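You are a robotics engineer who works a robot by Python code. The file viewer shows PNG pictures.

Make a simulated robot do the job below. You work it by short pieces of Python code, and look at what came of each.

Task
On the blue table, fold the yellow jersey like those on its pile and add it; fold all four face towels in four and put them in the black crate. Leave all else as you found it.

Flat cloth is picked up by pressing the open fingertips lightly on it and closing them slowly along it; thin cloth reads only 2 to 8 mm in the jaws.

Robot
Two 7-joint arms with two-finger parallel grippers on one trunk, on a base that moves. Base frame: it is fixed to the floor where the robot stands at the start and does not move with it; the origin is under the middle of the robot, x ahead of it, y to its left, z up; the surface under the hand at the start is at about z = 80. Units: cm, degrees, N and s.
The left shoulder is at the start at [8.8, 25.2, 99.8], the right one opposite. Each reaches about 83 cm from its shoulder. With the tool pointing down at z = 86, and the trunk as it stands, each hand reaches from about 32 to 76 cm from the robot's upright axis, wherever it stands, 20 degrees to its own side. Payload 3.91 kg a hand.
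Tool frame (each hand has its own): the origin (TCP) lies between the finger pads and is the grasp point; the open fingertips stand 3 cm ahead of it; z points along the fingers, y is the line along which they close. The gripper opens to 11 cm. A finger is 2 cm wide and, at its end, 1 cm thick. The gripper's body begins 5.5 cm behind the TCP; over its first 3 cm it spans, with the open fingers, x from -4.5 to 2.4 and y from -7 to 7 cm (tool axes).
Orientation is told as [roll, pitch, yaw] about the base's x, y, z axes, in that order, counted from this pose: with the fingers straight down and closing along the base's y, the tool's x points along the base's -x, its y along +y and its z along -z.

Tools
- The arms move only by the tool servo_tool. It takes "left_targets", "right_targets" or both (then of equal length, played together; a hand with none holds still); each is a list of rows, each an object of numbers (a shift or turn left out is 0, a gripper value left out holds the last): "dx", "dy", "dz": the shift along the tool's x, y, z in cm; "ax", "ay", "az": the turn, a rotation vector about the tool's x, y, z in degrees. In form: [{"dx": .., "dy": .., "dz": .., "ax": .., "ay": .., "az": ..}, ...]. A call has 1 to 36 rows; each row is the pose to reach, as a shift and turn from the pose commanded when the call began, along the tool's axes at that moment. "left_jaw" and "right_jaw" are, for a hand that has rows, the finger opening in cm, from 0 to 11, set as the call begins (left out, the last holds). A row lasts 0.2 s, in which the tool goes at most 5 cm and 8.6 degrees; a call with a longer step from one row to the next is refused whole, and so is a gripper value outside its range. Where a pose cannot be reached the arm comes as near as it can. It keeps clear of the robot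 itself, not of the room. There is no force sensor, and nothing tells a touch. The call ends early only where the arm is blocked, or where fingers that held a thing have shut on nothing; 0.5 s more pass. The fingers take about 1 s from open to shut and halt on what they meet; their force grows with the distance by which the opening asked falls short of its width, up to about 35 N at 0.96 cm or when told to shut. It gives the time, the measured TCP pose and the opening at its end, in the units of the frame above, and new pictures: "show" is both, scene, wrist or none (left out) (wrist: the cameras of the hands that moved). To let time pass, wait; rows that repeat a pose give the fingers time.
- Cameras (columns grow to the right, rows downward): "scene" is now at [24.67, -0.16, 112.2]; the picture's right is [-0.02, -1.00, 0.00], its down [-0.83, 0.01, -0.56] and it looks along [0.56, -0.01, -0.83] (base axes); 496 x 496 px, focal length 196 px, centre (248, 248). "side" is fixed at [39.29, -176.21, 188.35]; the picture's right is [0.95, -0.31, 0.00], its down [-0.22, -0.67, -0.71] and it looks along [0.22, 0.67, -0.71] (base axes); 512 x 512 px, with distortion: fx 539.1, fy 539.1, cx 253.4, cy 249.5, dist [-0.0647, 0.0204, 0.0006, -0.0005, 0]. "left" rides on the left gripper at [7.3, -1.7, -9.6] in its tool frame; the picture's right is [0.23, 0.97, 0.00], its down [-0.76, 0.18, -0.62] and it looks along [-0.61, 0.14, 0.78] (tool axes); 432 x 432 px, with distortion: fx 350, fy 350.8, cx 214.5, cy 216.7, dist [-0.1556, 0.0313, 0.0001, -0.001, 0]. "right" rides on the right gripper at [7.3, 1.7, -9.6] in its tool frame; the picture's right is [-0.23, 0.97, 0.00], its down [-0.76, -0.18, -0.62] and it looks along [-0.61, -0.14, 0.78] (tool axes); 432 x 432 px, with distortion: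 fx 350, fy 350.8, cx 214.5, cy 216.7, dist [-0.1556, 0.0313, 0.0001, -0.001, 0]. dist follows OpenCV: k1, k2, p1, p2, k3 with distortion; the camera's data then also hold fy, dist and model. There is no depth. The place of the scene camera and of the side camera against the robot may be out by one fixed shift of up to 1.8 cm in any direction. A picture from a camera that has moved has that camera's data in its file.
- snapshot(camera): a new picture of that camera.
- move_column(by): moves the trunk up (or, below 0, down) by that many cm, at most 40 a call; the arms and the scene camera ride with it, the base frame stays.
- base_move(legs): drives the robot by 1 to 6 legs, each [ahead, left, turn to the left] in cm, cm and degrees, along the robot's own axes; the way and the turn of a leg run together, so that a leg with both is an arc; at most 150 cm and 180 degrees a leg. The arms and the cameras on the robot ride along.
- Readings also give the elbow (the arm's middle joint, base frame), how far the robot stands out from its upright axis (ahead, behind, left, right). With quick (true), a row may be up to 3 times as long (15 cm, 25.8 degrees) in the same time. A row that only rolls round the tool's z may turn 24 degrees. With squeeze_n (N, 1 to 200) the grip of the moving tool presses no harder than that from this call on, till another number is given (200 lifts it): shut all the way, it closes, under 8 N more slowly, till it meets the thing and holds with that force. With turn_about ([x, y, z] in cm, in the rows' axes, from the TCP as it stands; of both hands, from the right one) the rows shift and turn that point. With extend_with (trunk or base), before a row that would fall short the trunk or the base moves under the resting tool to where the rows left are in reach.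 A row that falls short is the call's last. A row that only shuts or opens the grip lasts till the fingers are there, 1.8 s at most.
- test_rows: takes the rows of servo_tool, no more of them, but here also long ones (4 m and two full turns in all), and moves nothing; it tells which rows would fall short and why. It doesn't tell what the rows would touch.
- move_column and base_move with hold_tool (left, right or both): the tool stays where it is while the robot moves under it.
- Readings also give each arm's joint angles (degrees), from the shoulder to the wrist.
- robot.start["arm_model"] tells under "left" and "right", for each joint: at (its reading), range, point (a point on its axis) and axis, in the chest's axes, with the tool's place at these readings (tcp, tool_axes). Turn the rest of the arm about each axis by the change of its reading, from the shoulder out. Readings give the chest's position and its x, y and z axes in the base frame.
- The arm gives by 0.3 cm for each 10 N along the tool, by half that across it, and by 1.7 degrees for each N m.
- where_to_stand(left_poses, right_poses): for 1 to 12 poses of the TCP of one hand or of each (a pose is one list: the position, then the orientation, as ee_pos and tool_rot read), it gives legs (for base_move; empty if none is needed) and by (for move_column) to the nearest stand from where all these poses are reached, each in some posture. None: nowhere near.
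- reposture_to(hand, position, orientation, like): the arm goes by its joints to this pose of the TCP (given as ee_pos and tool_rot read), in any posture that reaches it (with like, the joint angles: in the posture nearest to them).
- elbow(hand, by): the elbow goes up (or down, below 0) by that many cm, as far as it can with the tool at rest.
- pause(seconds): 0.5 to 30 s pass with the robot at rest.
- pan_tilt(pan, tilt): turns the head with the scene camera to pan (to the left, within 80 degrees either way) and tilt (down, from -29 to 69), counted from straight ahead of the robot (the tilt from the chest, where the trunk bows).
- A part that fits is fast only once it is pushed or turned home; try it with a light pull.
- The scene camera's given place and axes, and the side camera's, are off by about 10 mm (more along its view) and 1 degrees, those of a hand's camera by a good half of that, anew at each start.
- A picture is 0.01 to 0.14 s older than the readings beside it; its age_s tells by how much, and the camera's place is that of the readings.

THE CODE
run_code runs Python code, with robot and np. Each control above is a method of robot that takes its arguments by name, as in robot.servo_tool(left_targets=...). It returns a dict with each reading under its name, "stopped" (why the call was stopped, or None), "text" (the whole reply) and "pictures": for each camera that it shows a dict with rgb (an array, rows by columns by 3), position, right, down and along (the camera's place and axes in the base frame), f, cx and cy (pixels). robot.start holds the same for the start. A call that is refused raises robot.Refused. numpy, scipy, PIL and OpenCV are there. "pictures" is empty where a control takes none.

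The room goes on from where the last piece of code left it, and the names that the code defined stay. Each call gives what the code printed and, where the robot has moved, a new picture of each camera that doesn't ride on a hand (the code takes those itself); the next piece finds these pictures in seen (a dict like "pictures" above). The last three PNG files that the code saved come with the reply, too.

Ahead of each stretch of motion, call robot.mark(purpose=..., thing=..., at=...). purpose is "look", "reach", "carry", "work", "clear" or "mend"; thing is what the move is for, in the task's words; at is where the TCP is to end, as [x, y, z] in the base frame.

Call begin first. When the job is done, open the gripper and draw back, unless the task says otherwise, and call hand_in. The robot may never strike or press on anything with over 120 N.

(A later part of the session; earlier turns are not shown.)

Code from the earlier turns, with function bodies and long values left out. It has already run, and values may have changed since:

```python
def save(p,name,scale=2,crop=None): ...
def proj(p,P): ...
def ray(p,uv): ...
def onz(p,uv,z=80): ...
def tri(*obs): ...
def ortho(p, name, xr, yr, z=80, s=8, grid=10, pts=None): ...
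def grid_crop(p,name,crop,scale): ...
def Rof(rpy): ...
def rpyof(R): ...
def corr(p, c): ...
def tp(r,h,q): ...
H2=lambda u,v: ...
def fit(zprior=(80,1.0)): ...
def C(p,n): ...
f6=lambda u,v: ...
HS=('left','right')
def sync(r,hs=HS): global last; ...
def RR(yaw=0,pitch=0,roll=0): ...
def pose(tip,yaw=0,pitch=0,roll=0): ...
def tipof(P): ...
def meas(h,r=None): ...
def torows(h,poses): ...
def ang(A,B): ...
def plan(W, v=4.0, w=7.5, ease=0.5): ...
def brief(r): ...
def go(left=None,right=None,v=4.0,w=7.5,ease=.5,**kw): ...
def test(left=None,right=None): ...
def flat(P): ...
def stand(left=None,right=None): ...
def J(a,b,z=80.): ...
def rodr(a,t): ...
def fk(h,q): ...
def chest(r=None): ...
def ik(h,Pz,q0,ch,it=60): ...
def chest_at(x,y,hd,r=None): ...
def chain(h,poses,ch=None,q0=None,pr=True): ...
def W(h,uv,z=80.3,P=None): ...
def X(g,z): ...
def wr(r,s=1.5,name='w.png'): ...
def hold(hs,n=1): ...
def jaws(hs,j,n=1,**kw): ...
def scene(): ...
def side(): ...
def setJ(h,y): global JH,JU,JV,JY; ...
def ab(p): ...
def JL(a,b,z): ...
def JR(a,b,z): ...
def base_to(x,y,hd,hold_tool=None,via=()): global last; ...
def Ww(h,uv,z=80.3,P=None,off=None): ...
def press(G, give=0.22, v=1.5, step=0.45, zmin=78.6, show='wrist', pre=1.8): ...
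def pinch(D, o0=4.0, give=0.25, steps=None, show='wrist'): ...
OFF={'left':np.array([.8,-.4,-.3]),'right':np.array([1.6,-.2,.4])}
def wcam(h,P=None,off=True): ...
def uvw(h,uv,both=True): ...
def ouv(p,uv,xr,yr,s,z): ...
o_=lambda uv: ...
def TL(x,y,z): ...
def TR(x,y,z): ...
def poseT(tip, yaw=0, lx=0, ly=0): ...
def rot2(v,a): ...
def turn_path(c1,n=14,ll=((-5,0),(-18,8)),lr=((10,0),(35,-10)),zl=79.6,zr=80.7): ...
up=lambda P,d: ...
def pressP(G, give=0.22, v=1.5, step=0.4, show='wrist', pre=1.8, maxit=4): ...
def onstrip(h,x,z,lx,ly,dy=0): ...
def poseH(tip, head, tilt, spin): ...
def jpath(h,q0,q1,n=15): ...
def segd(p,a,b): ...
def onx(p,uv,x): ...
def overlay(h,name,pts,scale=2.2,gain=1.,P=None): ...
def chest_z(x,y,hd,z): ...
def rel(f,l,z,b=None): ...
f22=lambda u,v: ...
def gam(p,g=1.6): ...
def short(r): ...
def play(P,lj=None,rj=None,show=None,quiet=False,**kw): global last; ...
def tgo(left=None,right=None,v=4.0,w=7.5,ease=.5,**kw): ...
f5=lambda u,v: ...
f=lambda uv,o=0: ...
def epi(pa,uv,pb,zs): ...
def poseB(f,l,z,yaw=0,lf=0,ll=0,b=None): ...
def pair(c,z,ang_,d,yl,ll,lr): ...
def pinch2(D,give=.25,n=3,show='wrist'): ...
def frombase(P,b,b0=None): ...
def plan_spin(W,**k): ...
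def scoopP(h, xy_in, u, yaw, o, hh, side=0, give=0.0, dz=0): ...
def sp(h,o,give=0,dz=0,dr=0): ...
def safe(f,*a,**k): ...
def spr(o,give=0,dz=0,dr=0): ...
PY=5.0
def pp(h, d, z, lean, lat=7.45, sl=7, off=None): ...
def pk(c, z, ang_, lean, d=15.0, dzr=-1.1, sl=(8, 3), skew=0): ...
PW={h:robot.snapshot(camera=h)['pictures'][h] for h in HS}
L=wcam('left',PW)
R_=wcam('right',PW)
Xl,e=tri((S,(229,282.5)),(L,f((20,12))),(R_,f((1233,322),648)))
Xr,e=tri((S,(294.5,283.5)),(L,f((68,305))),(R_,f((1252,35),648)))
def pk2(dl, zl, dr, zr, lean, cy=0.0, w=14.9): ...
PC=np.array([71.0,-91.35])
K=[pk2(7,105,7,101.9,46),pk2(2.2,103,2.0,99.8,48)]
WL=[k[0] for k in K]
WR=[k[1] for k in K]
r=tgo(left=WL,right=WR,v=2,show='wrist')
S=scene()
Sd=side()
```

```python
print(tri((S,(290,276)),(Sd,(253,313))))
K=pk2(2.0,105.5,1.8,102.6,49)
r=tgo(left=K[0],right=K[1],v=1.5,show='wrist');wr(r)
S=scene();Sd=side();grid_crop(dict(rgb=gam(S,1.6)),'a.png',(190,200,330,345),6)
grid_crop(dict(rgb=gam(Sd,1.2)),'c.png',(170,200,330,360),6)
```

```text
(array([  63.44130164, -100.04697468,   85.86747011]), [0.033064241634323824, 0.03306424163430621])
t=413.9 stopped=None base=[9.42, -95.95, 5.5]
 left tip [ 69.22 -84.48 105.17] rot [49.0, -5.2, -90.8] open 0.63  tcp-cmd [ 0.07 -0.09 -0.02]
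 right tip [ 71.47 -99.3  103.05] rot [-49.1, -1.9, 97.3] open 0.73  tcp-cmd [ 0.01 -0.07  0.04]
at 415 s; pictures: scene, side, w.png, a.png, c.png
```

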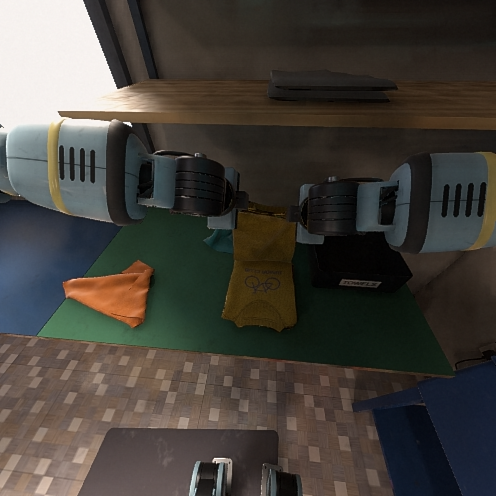

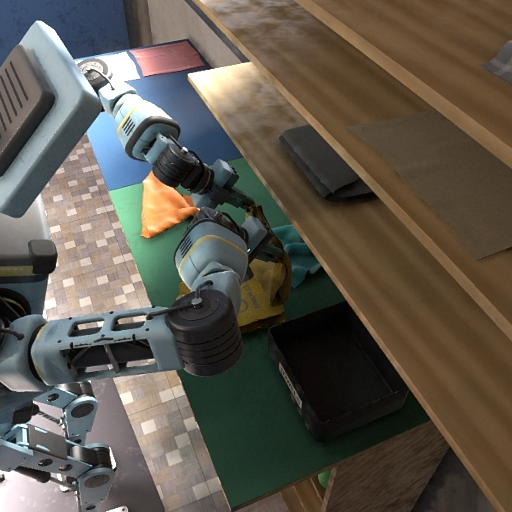

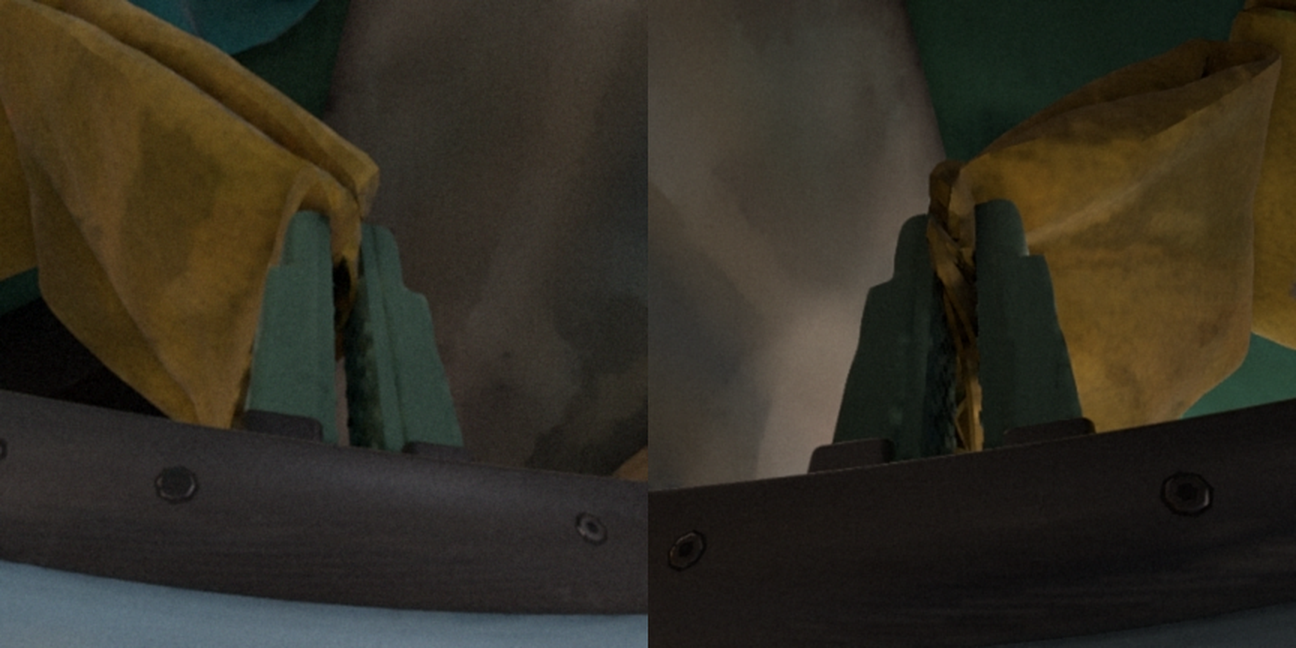

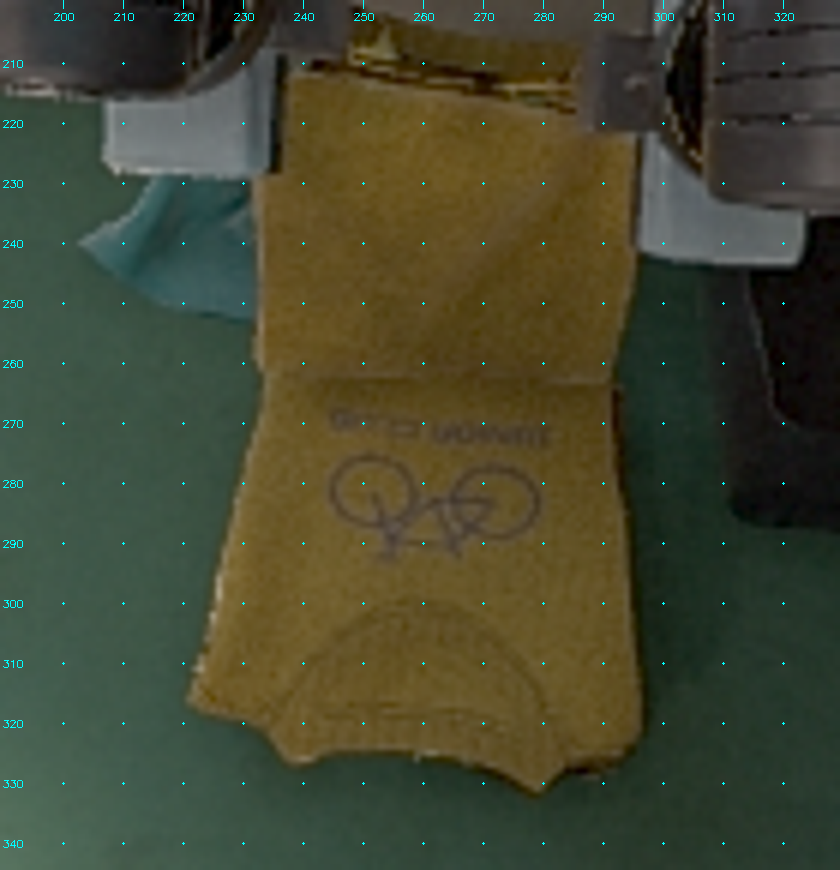

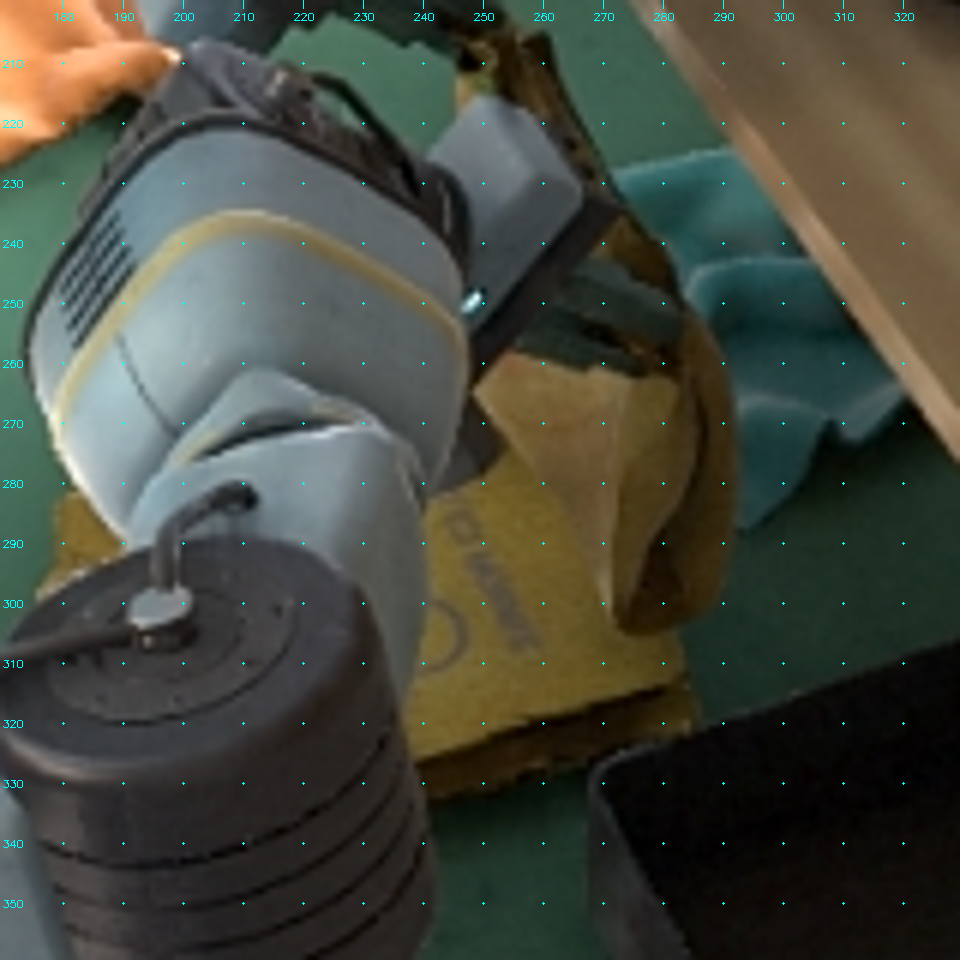

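```python
R_=wcam('right')
print(tri((S,(291.5,263.5)),(Sd,(273,303))),tri((S,(233.5,262)),(R_,f((1245,365),648))))
K=[pk2(2.5,101.8,2.3,98.5,49),pk2(7.3,99.2,6.3,96.3,49),pk2(13.2,94.3,11.2,92.4,50),pk2(17.8,88.8,14.8,88.3,51)]
WL=[k[0] for k in K];WR=[k[1] for k in K]
r=tgo(left=WL,right=WR,v=2,show='wrist');wr(r)
S=scene();Sd=side();grid_crop(dict(rgb=gam(S,1.6)),'a.png',(190,215,330,360),6)
grid_crop(dict(rgb=gam(Sd,1.2)),'c.png',(170,200,330,360),6)
```

```text
(array([ 68.13958483, -99.99980183,  86.92762428]), [0.6175482748516042, 0.6175482748515684]) (array([ 66.25723296, -82.12323333,  86.25922894]), [0.6440458166580137, 0.6440458166579883])
t=419.7 stopped=None base=[9.42, -95.95, 5.5]
 left tip [ 53.44 -85.79  88.53] rot [51.3, -4.9, -91.2] open 0.63  tcp-cmd [ 0.02 -0.01  0.03]
 right tip [  58.44 -100.4    88.7 ] rot [-50.9, -1.9, 97.5] open 0.73  tcp-cmd [-0.06 -0.05  0.  ]
at 420 s; pictures: scene, side, w.png, a.png, c.png
```

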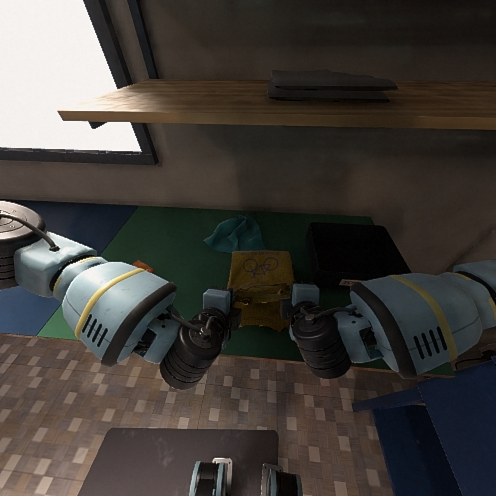

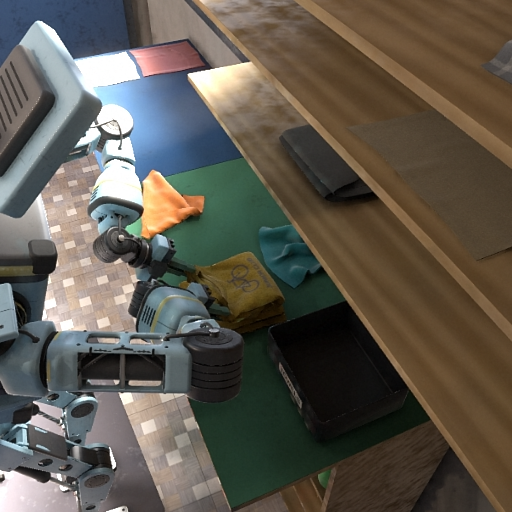

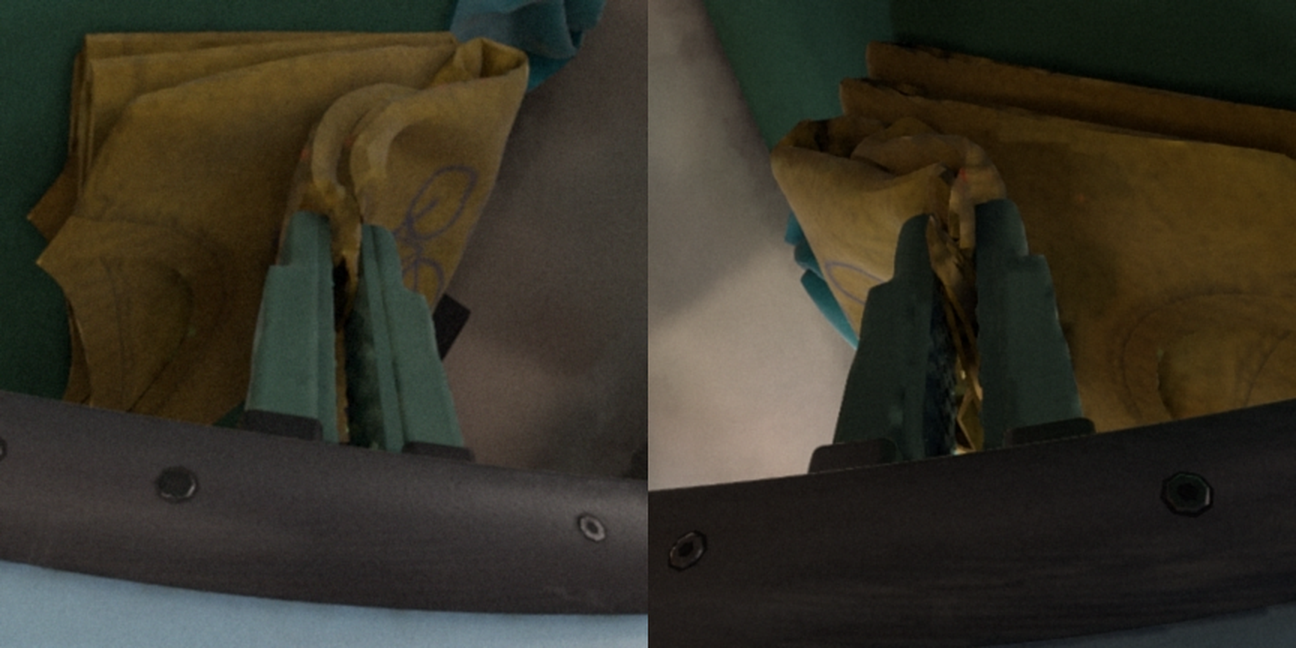

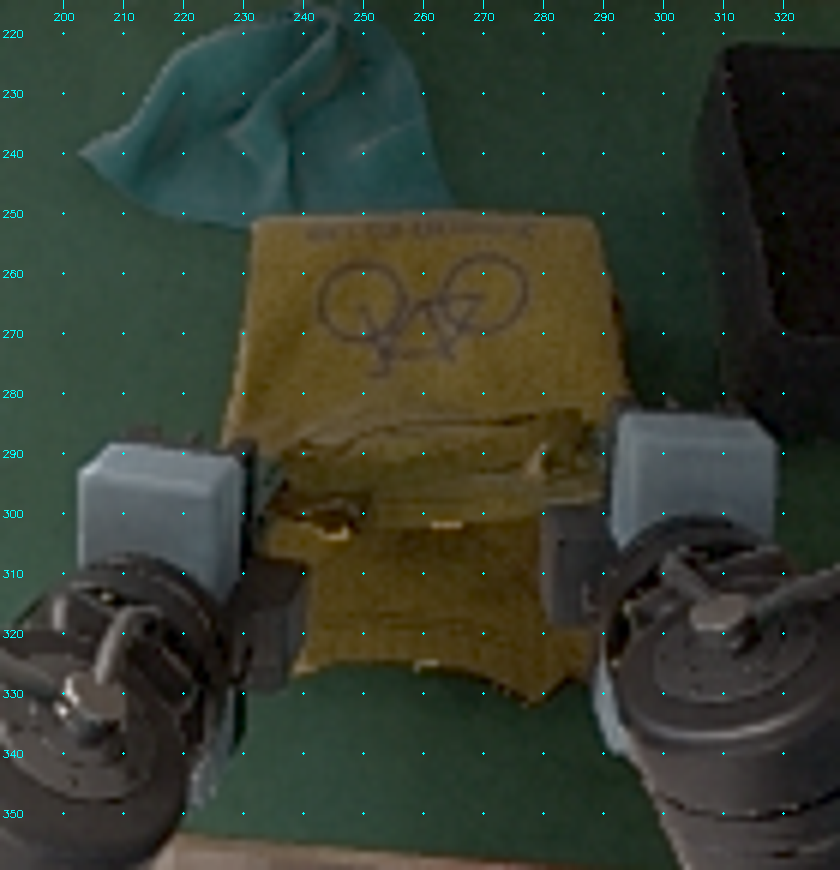

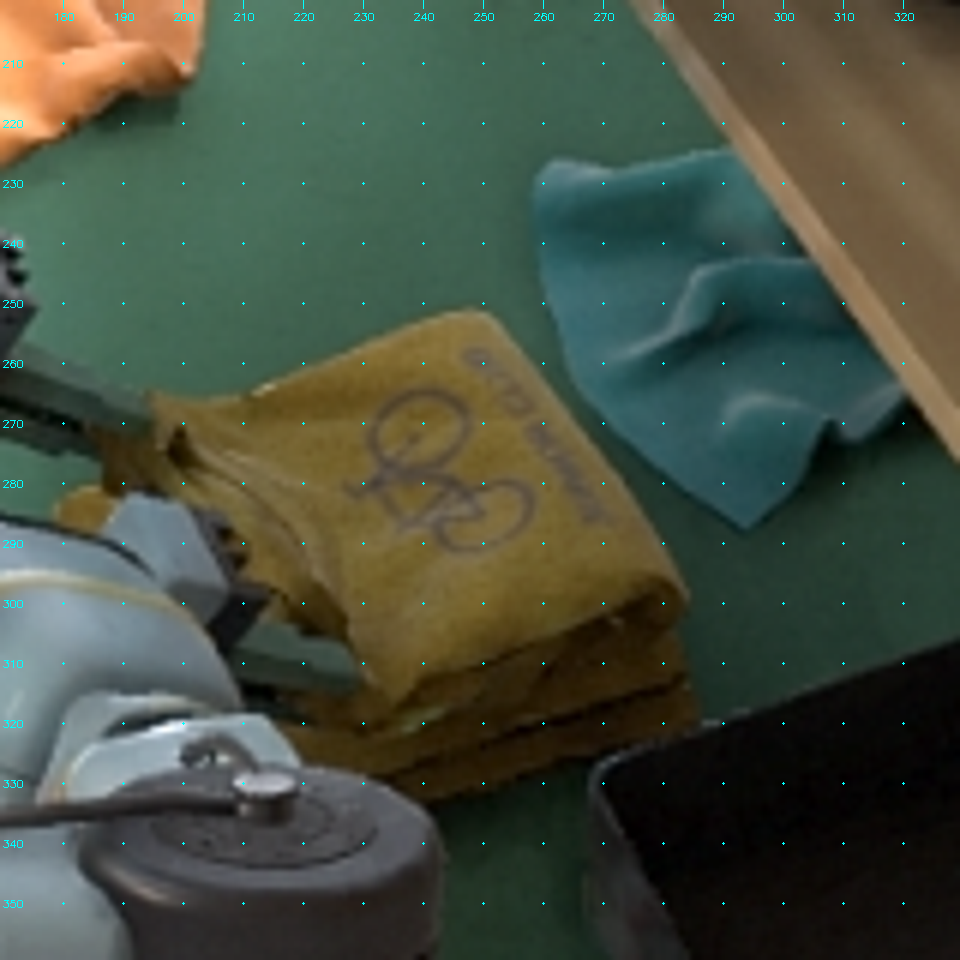

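```python
print('pile wheels',onz(S,(251.5,281),83.4).round(1),onz(S,(272,283),83.4).round(1))
print('mine',tri((S,(249.5,264.5)),(Sd,(239,271.5))),tri((S,(270,263.5)),(Sd,(250.5,285))))
K=pk2(19.2,86.6,16.2,86.6,52)
r=tgo(left=K[0],right=K[1],v=1.2,show='wrist');wr(r)
S=scene();Sd=side();grid_crop(dict(rgb=gam(S,1.6)),'a.png',(190,215,330,360),6)
grid_crop(dict(rgb=gam(Sd,1.2)),'c.png',(170,200,330,360),6)
```

```text
pile wheels [ 61.4 -88.8  83.4] [ 61.8 -95.1  83.4]
mine (array([ 63.7940574 , -87.88555342,  88.06622123]), [0.18445333861827418, 0.1844533386183098]) (array([ 64.86263853, -93.7597526 ,  88.70611684]), [0.02738454497140595, 0.027384544971412017])
t=420.7 stopped=None base=[9.42, -95.95, 5.5]
 left tip [ 52.05 -85.91  86.28] rot [52.1, -4.9, -91.2] open 0.63  tcp-cmd [ 0.03 -0.01 -0.01]
 right tip [  57.05 -100.55   86.94] rot [-52.1, -1.7, 97.3] open 0.73  tcp-cmd [-0.06 -0.06 -0.06]
at 421 s; pictures: scene, side, w.png, a.png, c.png
```

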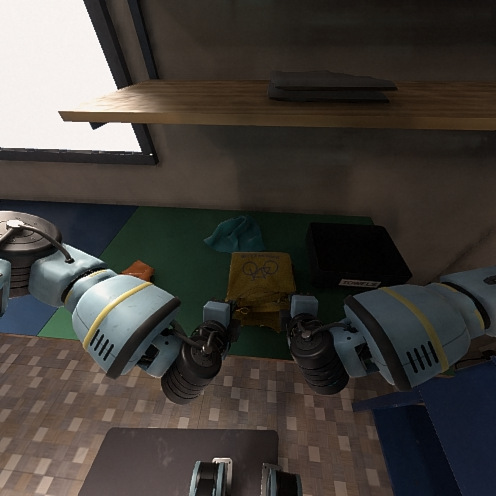

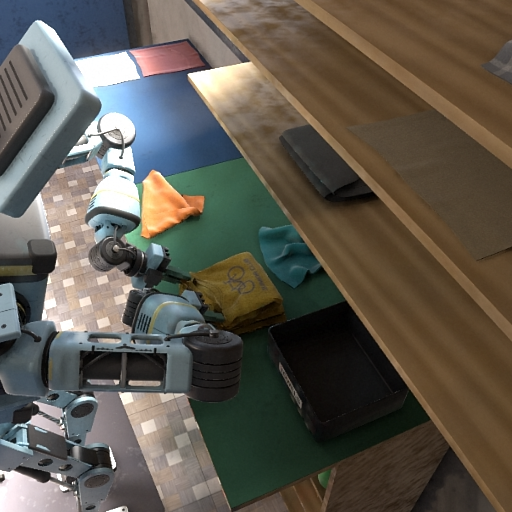

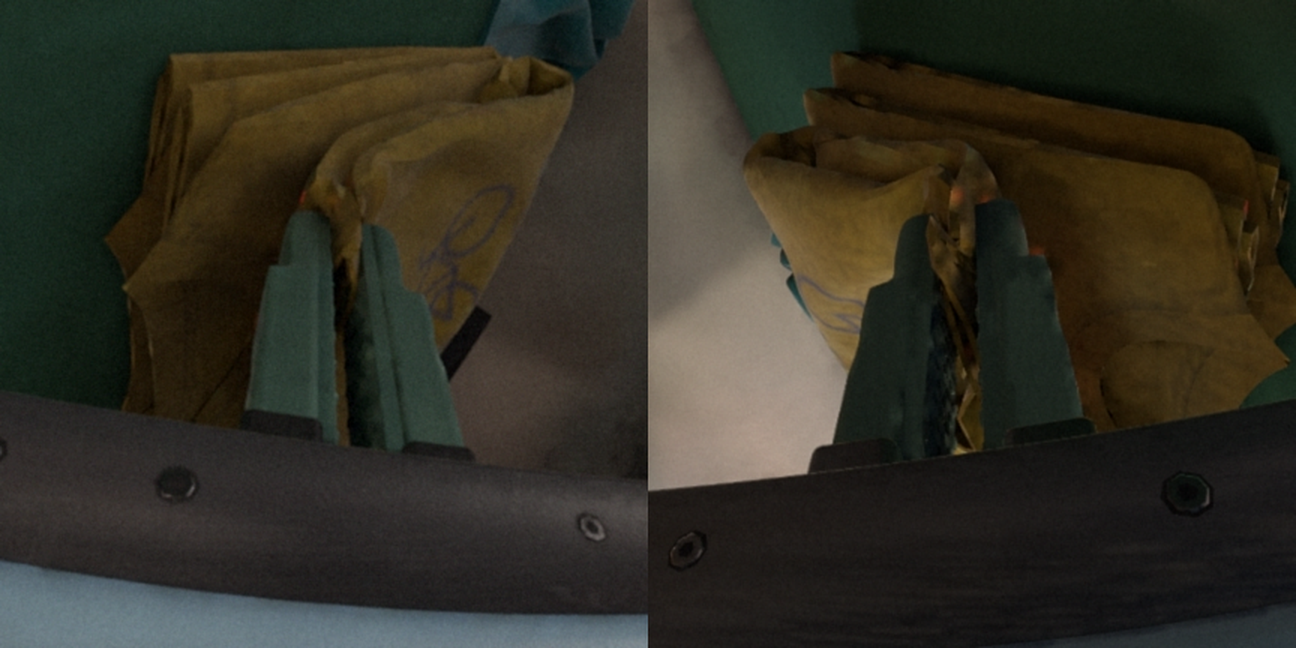

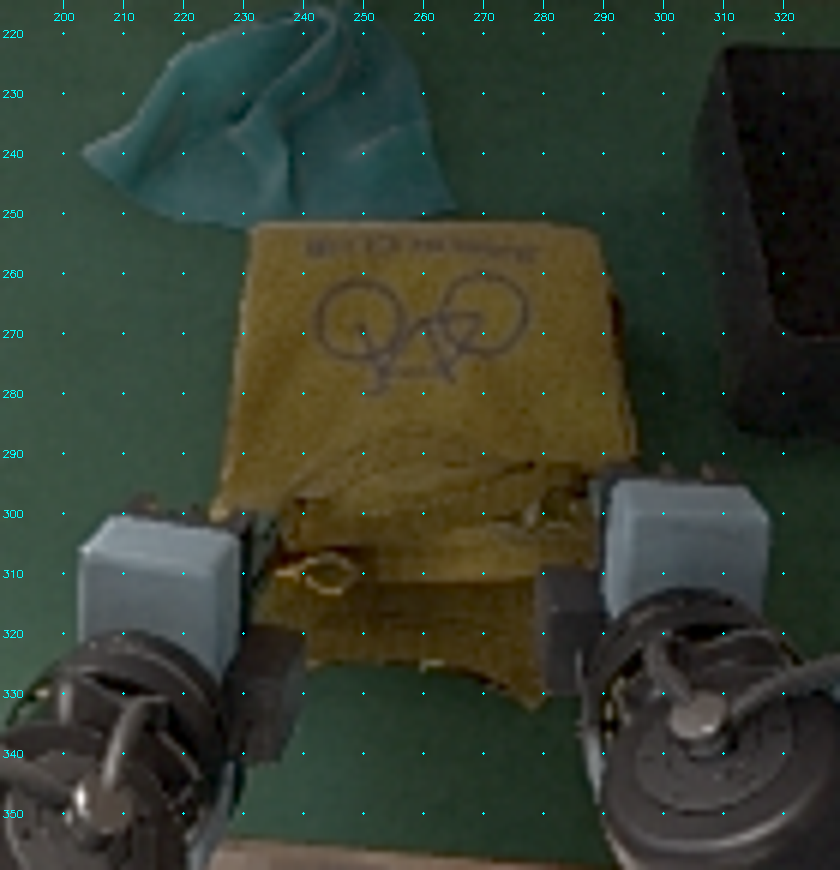

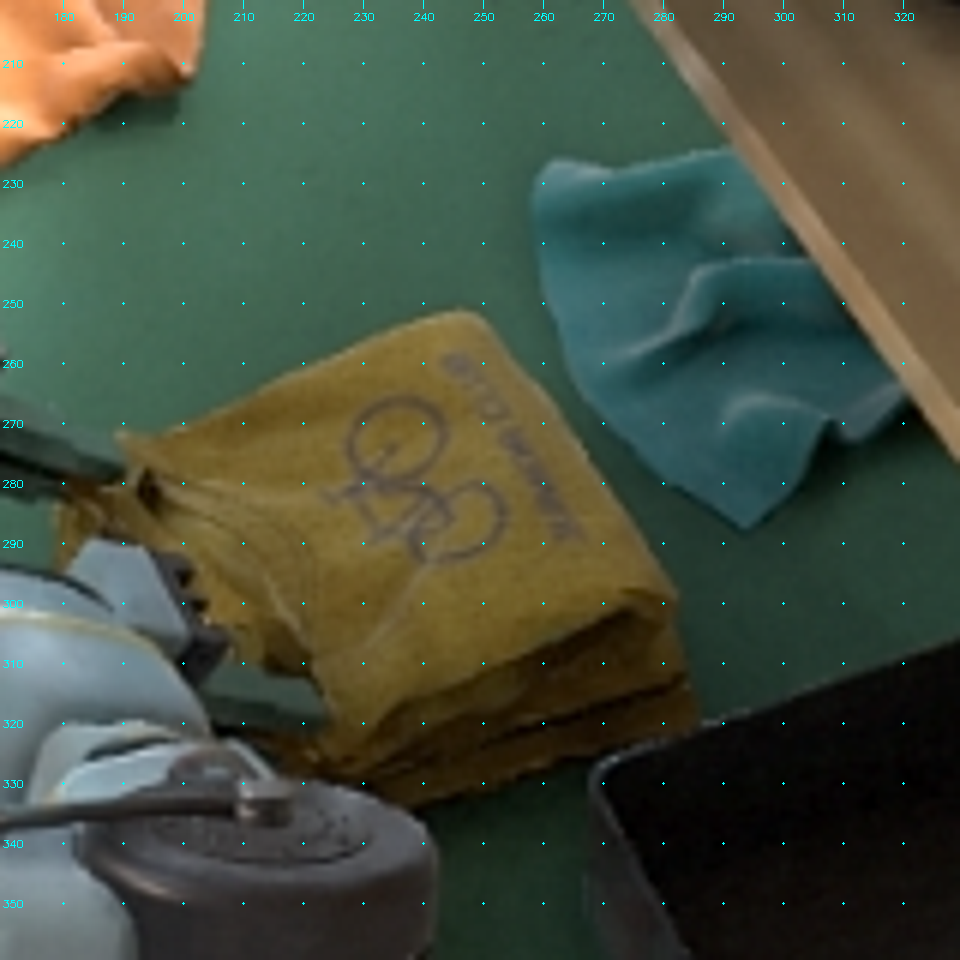

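```python
K=pk2(19.7,86.6,17.2,86.6,52)
r=tgo(left=K[0],right=K[1],v=1.2,quiet=True)
robot.mark(purpose="clear",thing="yellow jersey",at=[44,-80,97])
jaws(HS,2.6,quiet=True)
K=[pk2(23,86.8,21.5,86.8,48),pk2(26.5,88.5,26,88.5,38)]
WL=[k[0] for k in K]+[poseT((44,-70,97),-85,-12,15)];WR=[k[1] for k in K]+[poseT((48,-116,99),95,-12,-15)]
chain('left',WL);chain('right',WR)
r=tgo(left=WL,right=WR,v=3)
S=scene();Sd=side();grid_crop(dict(rgb=gam(S,1.6)),'a.png',(190,215,330,360),6)
grid_crop(dict(rgb=gam(Sd,1.2)),'c.png',(150,200,330,370),5)
ortho(dict(S,rgb=gam(S,1.5)),'o.png',(40,80),(-110,-75),z=85.5,s=18,grid=5)
```

```text
left [ 48. -86.  86.] q [ 102.   22. -123.  135.   12.  -91.   34.] err 0.0 elbow [ 42. -58. 112.] wrist [ 32. -85. 101.]
left [ 45. -87.  88.] q [ 104.   24. -117.  140.   26.  -90.   32.] err 0.0 elbow [ 42. -57. 114.] wrist [ 31. -85. 105.]
left [ 44. -70.  97.] q [ 131.   70. -115.  138.   87.  -62.  -23.] err 0.0 elbow [ 22. -39. 123.] wrist [ 39. -64. 118.]
right [  52. -101.   87.] q [ 104.   24. -122.  133.   17.  -93.   32.] err 0.0 elbow [  48. -129.  113.] wrist [  36. -104.  102.]
right [  47. -101.   89.] q [ 105.   25. -116.  140.   31.  -94.   32.] err 0.0 elbow [  49. -130.  115.] wrist [  34. -104.  106.]
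right [  48. -116.   99.] q [ 129.   72. -108.  141.   85.  -67.  -19.] err 0.0 elbow [  32. -150.  122.] wrist [  43. -122.  120.]
left hand would fall short: row 7, 8 (row 7: joint 4 at its end (1 is at the shoulder); short by 1.1 cm and 1.0 degrees; another posture of the arm reaches the last pose; with extend_with the robot looks for a place from which the rows are in reach)
right hand would fall short: row 7, 8, 9, 10, 11 (row 7: joint 4 at its end (1 is at the shoulder); short by 2.0 cm and 3.0 degrees; another posture of the arm reaches the last pose; with extend_with the robot looks for a place from which the rows are in reach)
Traceback (most recent call last):
  File "code167", line 9, in <module>
    r=tgo(left=WL,right=WR,v=3)
  File "code84", line 21, in tgo
    if 'short' in t: print(t);raise RuntimeError('not in reach')
                              ^^^^^^^^^^^^^^^^^^^^^^^^^^^^^^^^^^
RuntimeError: not in reach
at 423 s; pictures: scene, side
```

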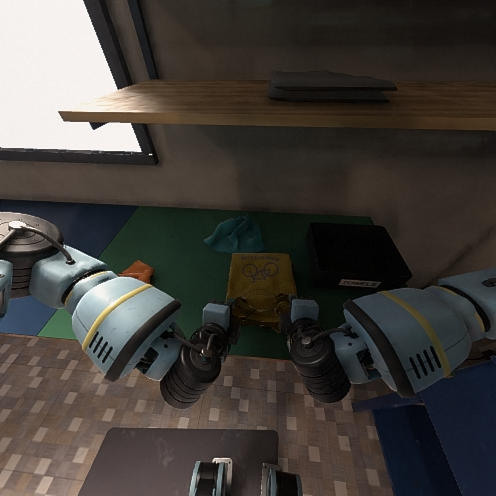

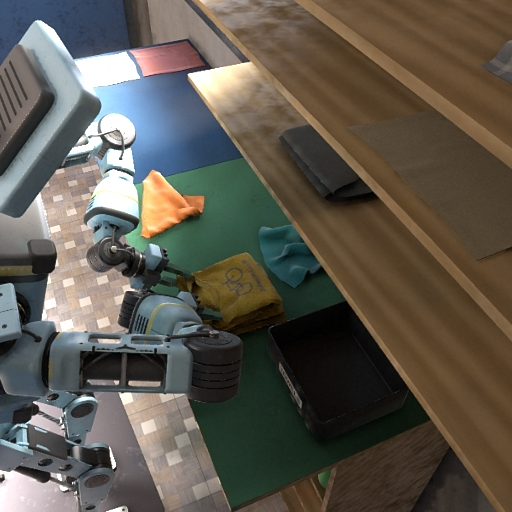

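```python
K=[pk2(22.8,86.7,21.2,86.7,46),pk2(25.5,87.8,24.8,87.8,30)]
WL=[k[0] for k in K]+[poseT((47,-72,95),-85,-8,15)];WR=[k[1] for k in K]+[poseT((50,-112,96),95,-6,-15)]
r=tgo(left=WL,right=WR,v=3)
S=scene();Sd=side();grid_crop(dict(rgb=gam(S,1.6)),'a.png',(190,215,330,360),6)
grid_crop(dict(rgb=gam(Sd,1.2)),'c.png',(150,200,330,370),5)
ortho(dict(S,rgb=gam(S,1.5)),'o.png',(40,80),(-110,-75),z=85.5,s=18,grid=5)
```

```text
t=425.0 stopped=None base=[9.42, -95.95, 5.5]
 left tip [ 47.02 -71.98  95.08] rot [6.6, -15.7, -85.8] open 2.62  tcp-cmd [0.03 0.03 0.08]
 right tip [  49.96 -112.08   96.02] rot [-7.4, -14.6, 96.0] open 2.64  tcp-cmd [-0.04 -0.09  0.02]
at 425 s; pictures: scene, side, a.png, c.png, o.png
```

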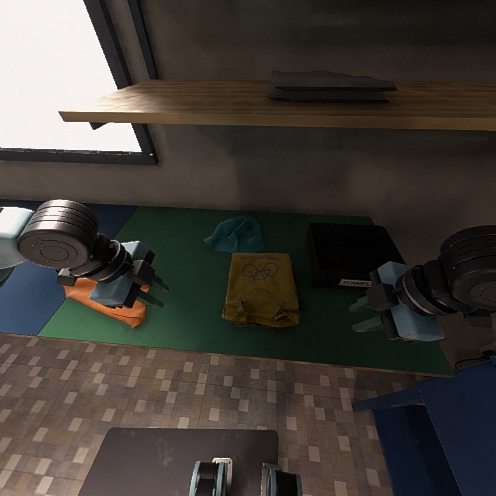

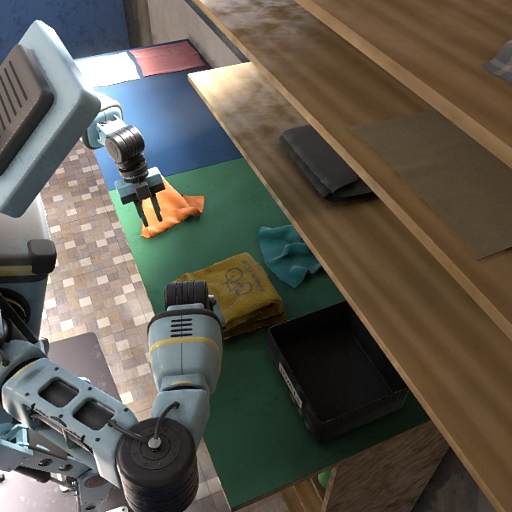

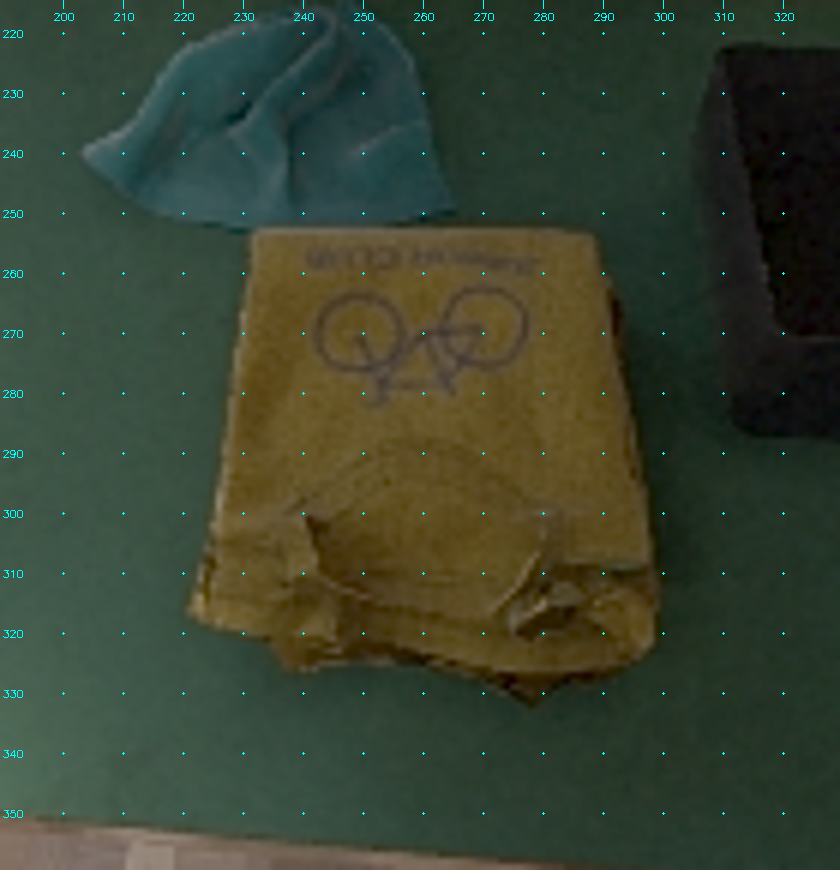

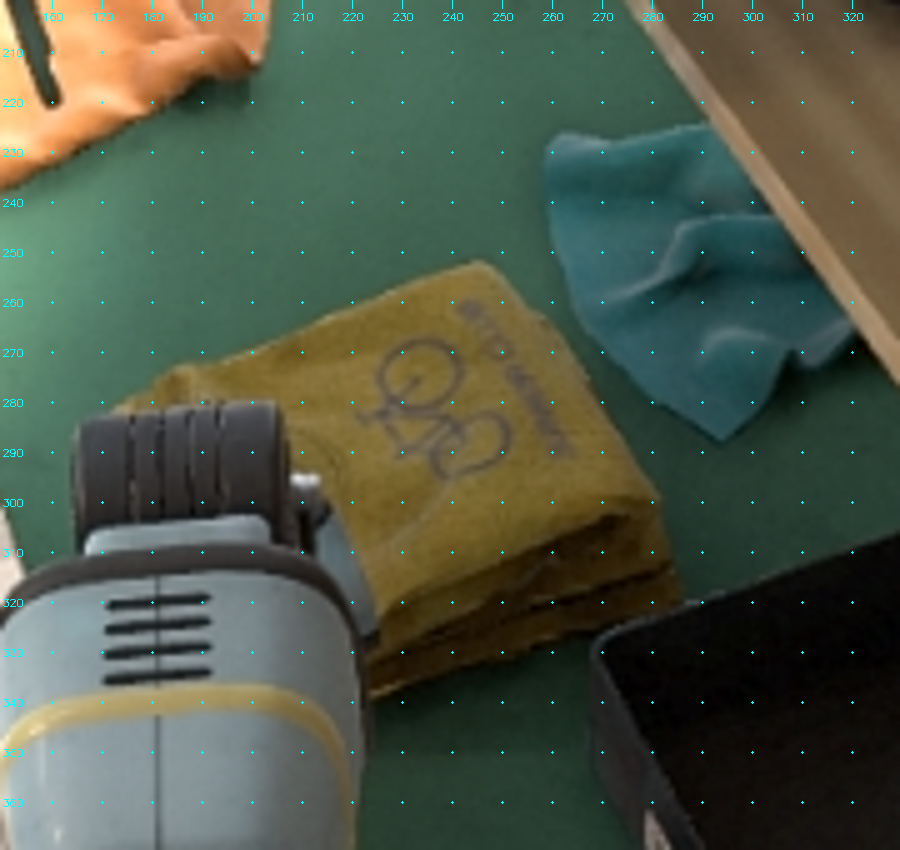

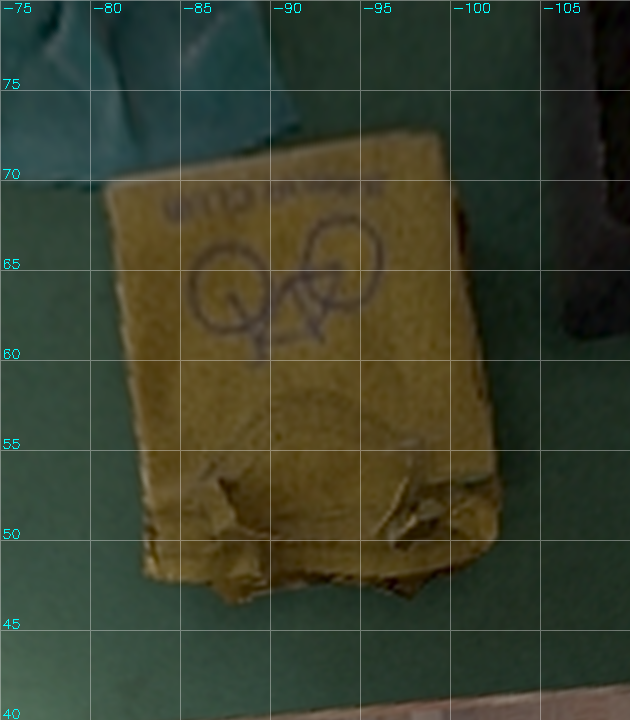

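```python
PW={h:robot.snapshot(camera=h)['pictures'][h] for h in HS}
save(gam(np.hstack([PW[h]['rgb'] for h in HS]),1.7),'w.png',1.7)
ims=[robot.snapshot(camera='scene')['pictures']['scene']['rgb'].astype(float) for _ in range(6)]
grid_crop(dict(rgb=gam(np.mean(ims,0),1.8)),'a.png',(215,280,310,340),12)
```

```text
at 425 s; pictures: w.png, a.png
```

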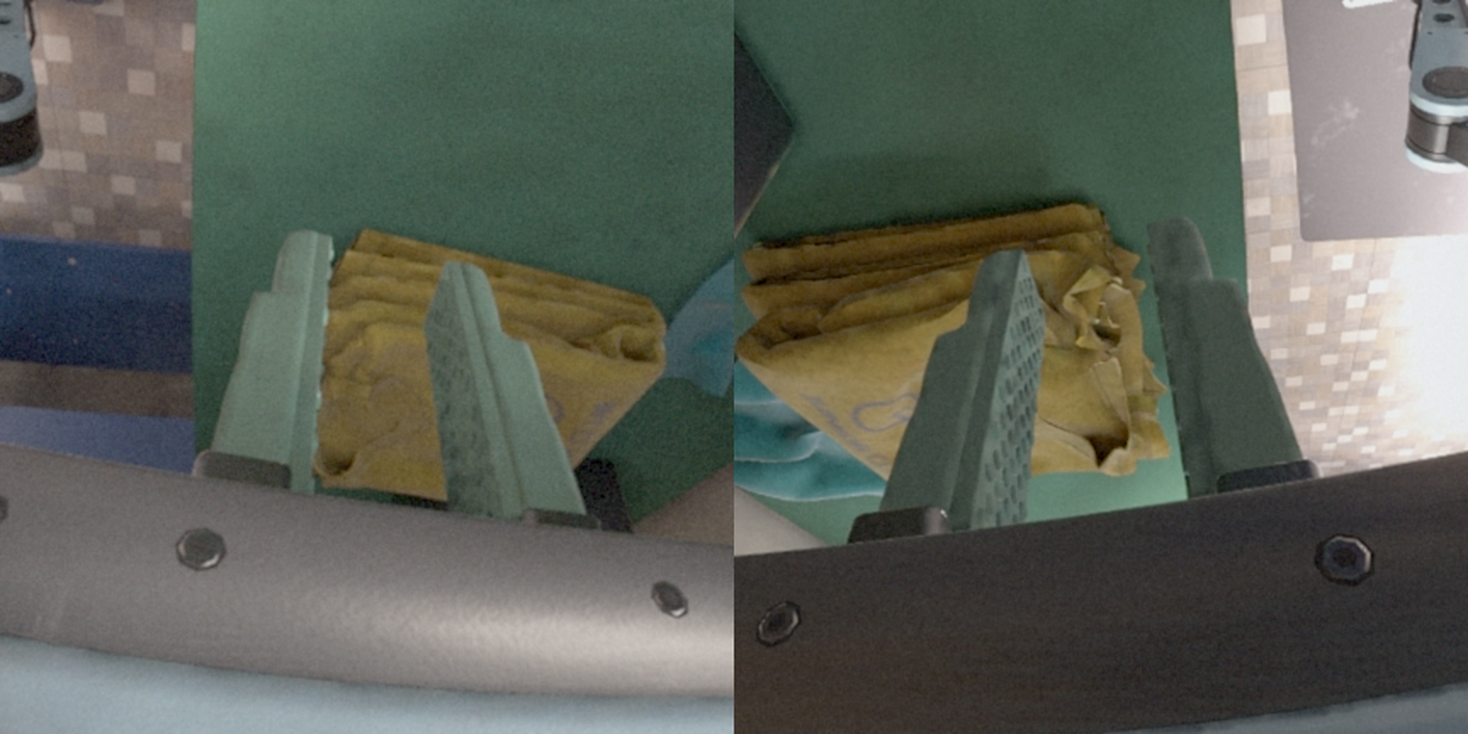

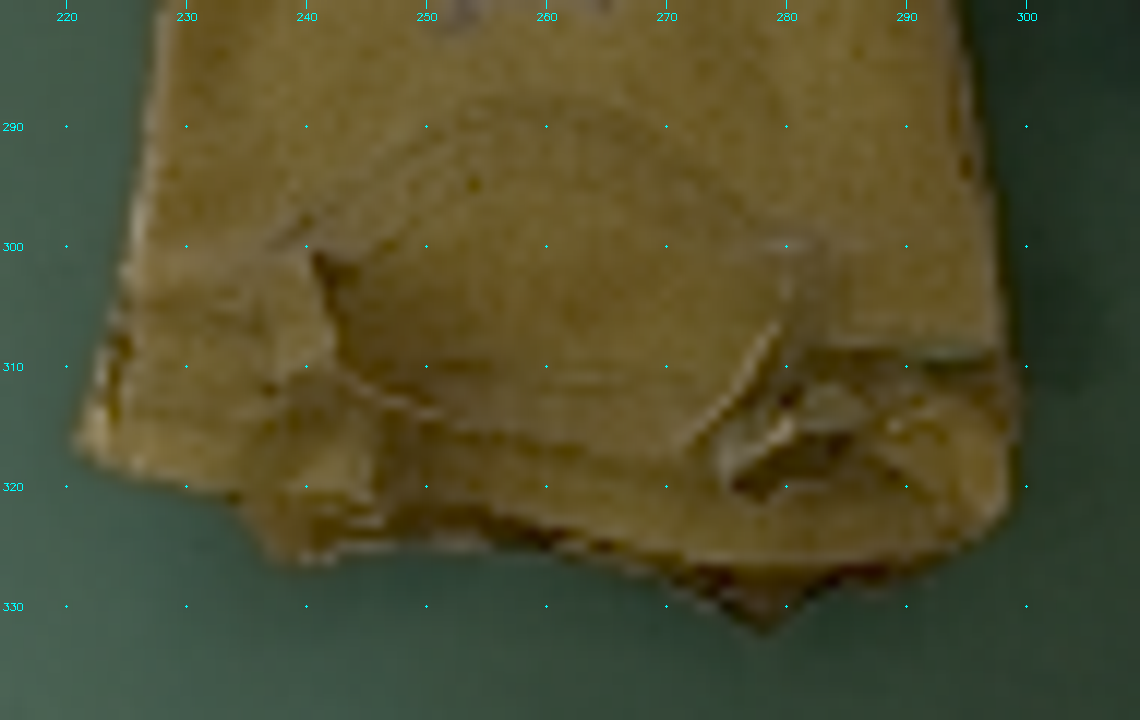

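```python
L=wcam('left',PW);R_=wcam('right',PW)
g=lambda uv,o=0:((uv[0]-o+.5)/1.7-.5,(uv[1]+.5)/1.7-.5)
for a,b in [((280,300),(1095,362)),((241,301),(1040,425)),((276,320),(1115,340)),((297,322),(1098,268)),((223,315),(1125,470)),((260,324),(1143,400))]:
    print(a,tri((S,a),(R_,g(b,734))))
grid_crop(dict(rgb=gam(R_,1.8)),'b.png',(150,110,270,290),6)
grid_crop(dict(rgb=gam(L,1.8)),'c.png',(180,125,300,305),6)
```

```text
(280, 300) (array([ 52.26708815, -97.66161415,  88.20410045]), [1.4571816523668977, 1.4571816523668992])
(241, 301) (array([ 55.49439092, -87.01447581,  84.07305384]), [1.330899934330795, 1.3308999343307883])
(276, 320) (array([ 49.98983696, -97.01992882,  85.33989982]), [0.23838860797949785, 0.23838860797949382])
(297, 322) (array([  50.25146658, -102.28817776,   85.32758982]), [0.11271528885048143, 0.11271528885048722])
(223, 315) (array([ 49.93195853, -83.32855796,  85.75569519]), [1.2960046949766404, 1.29600469497666])
(260, 324) (array([ 48.36591717, -93.09341631,  86.41215358]), [0.7140791454669644, 0.7140791454669521])
at 425 s; pictures: b.png, c.png
```

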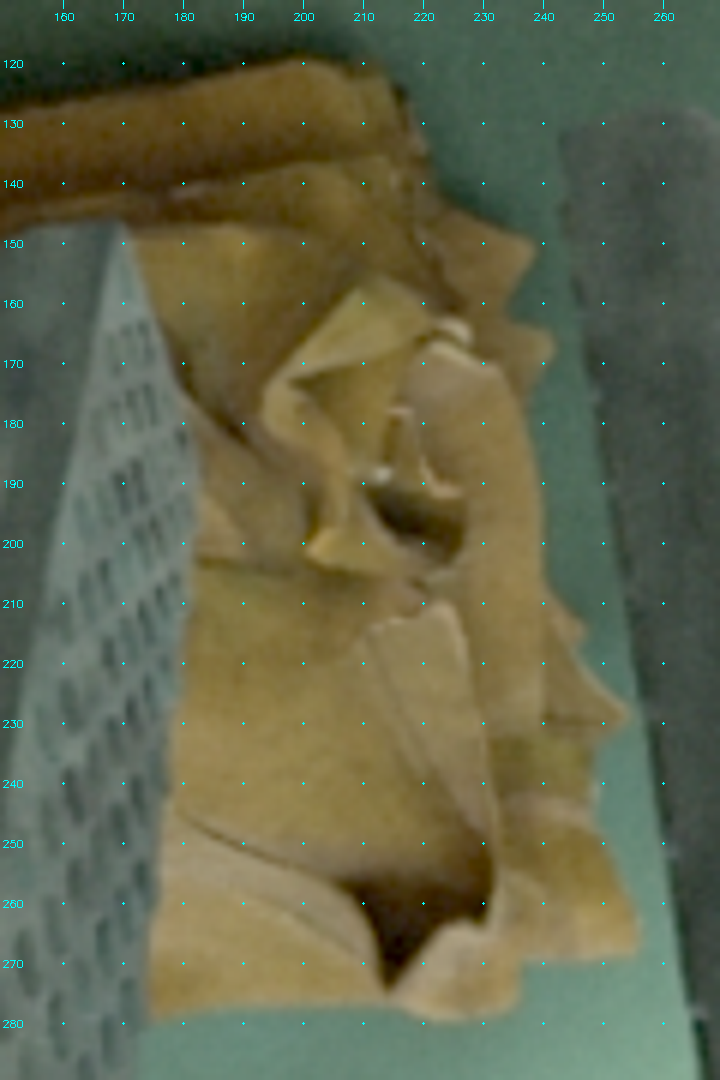

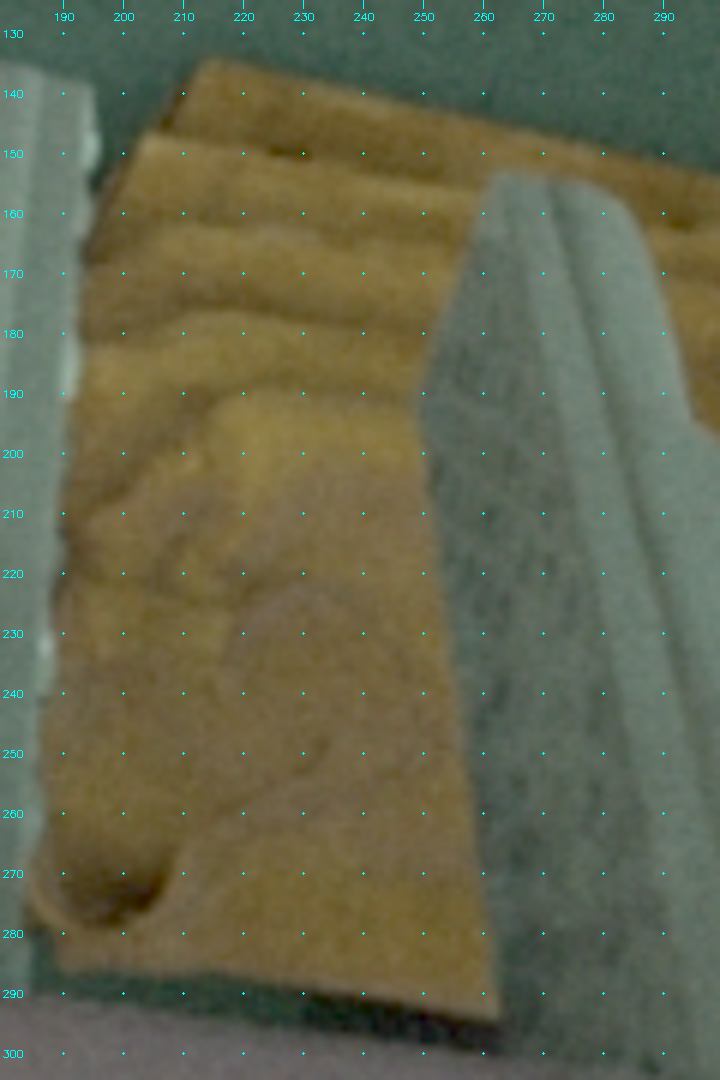

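```python
robot.mark(purpose="work",thing="yellow jersey",at=[55,-86,89])
K=pk2(15.5,91,14.5,91,0,w=13.5)
K=[poseT(tipof(K[0]),-85,0,14),poseT(tipof(K[1]),95,0,-14)]
r=tgo(left=K[0],right=K[1],lj=0,rj=0,show='wrist')
save(gam(np.hstack([r['pictures'][h]['rgb'] for h in HS]),1.7),'w.png',1.7)
```

```text
t=426.4 stopped=None base=[9.42, -95.95, 5.5]
 left tip [ 55.75 -86.3   90.74] rot [-1.4, -13.9, -84.8] open 0.00  tcp-cmd [-0.01 -0.03  0.04]
 right tip [ 58.72 -99.7   91.41] rot [-1.1, -13.8, 95.1] open 0.00  tcp-cmd [-0.01 -0.06  0.01]
at 426 s; pictures: scene, side, w.png
```

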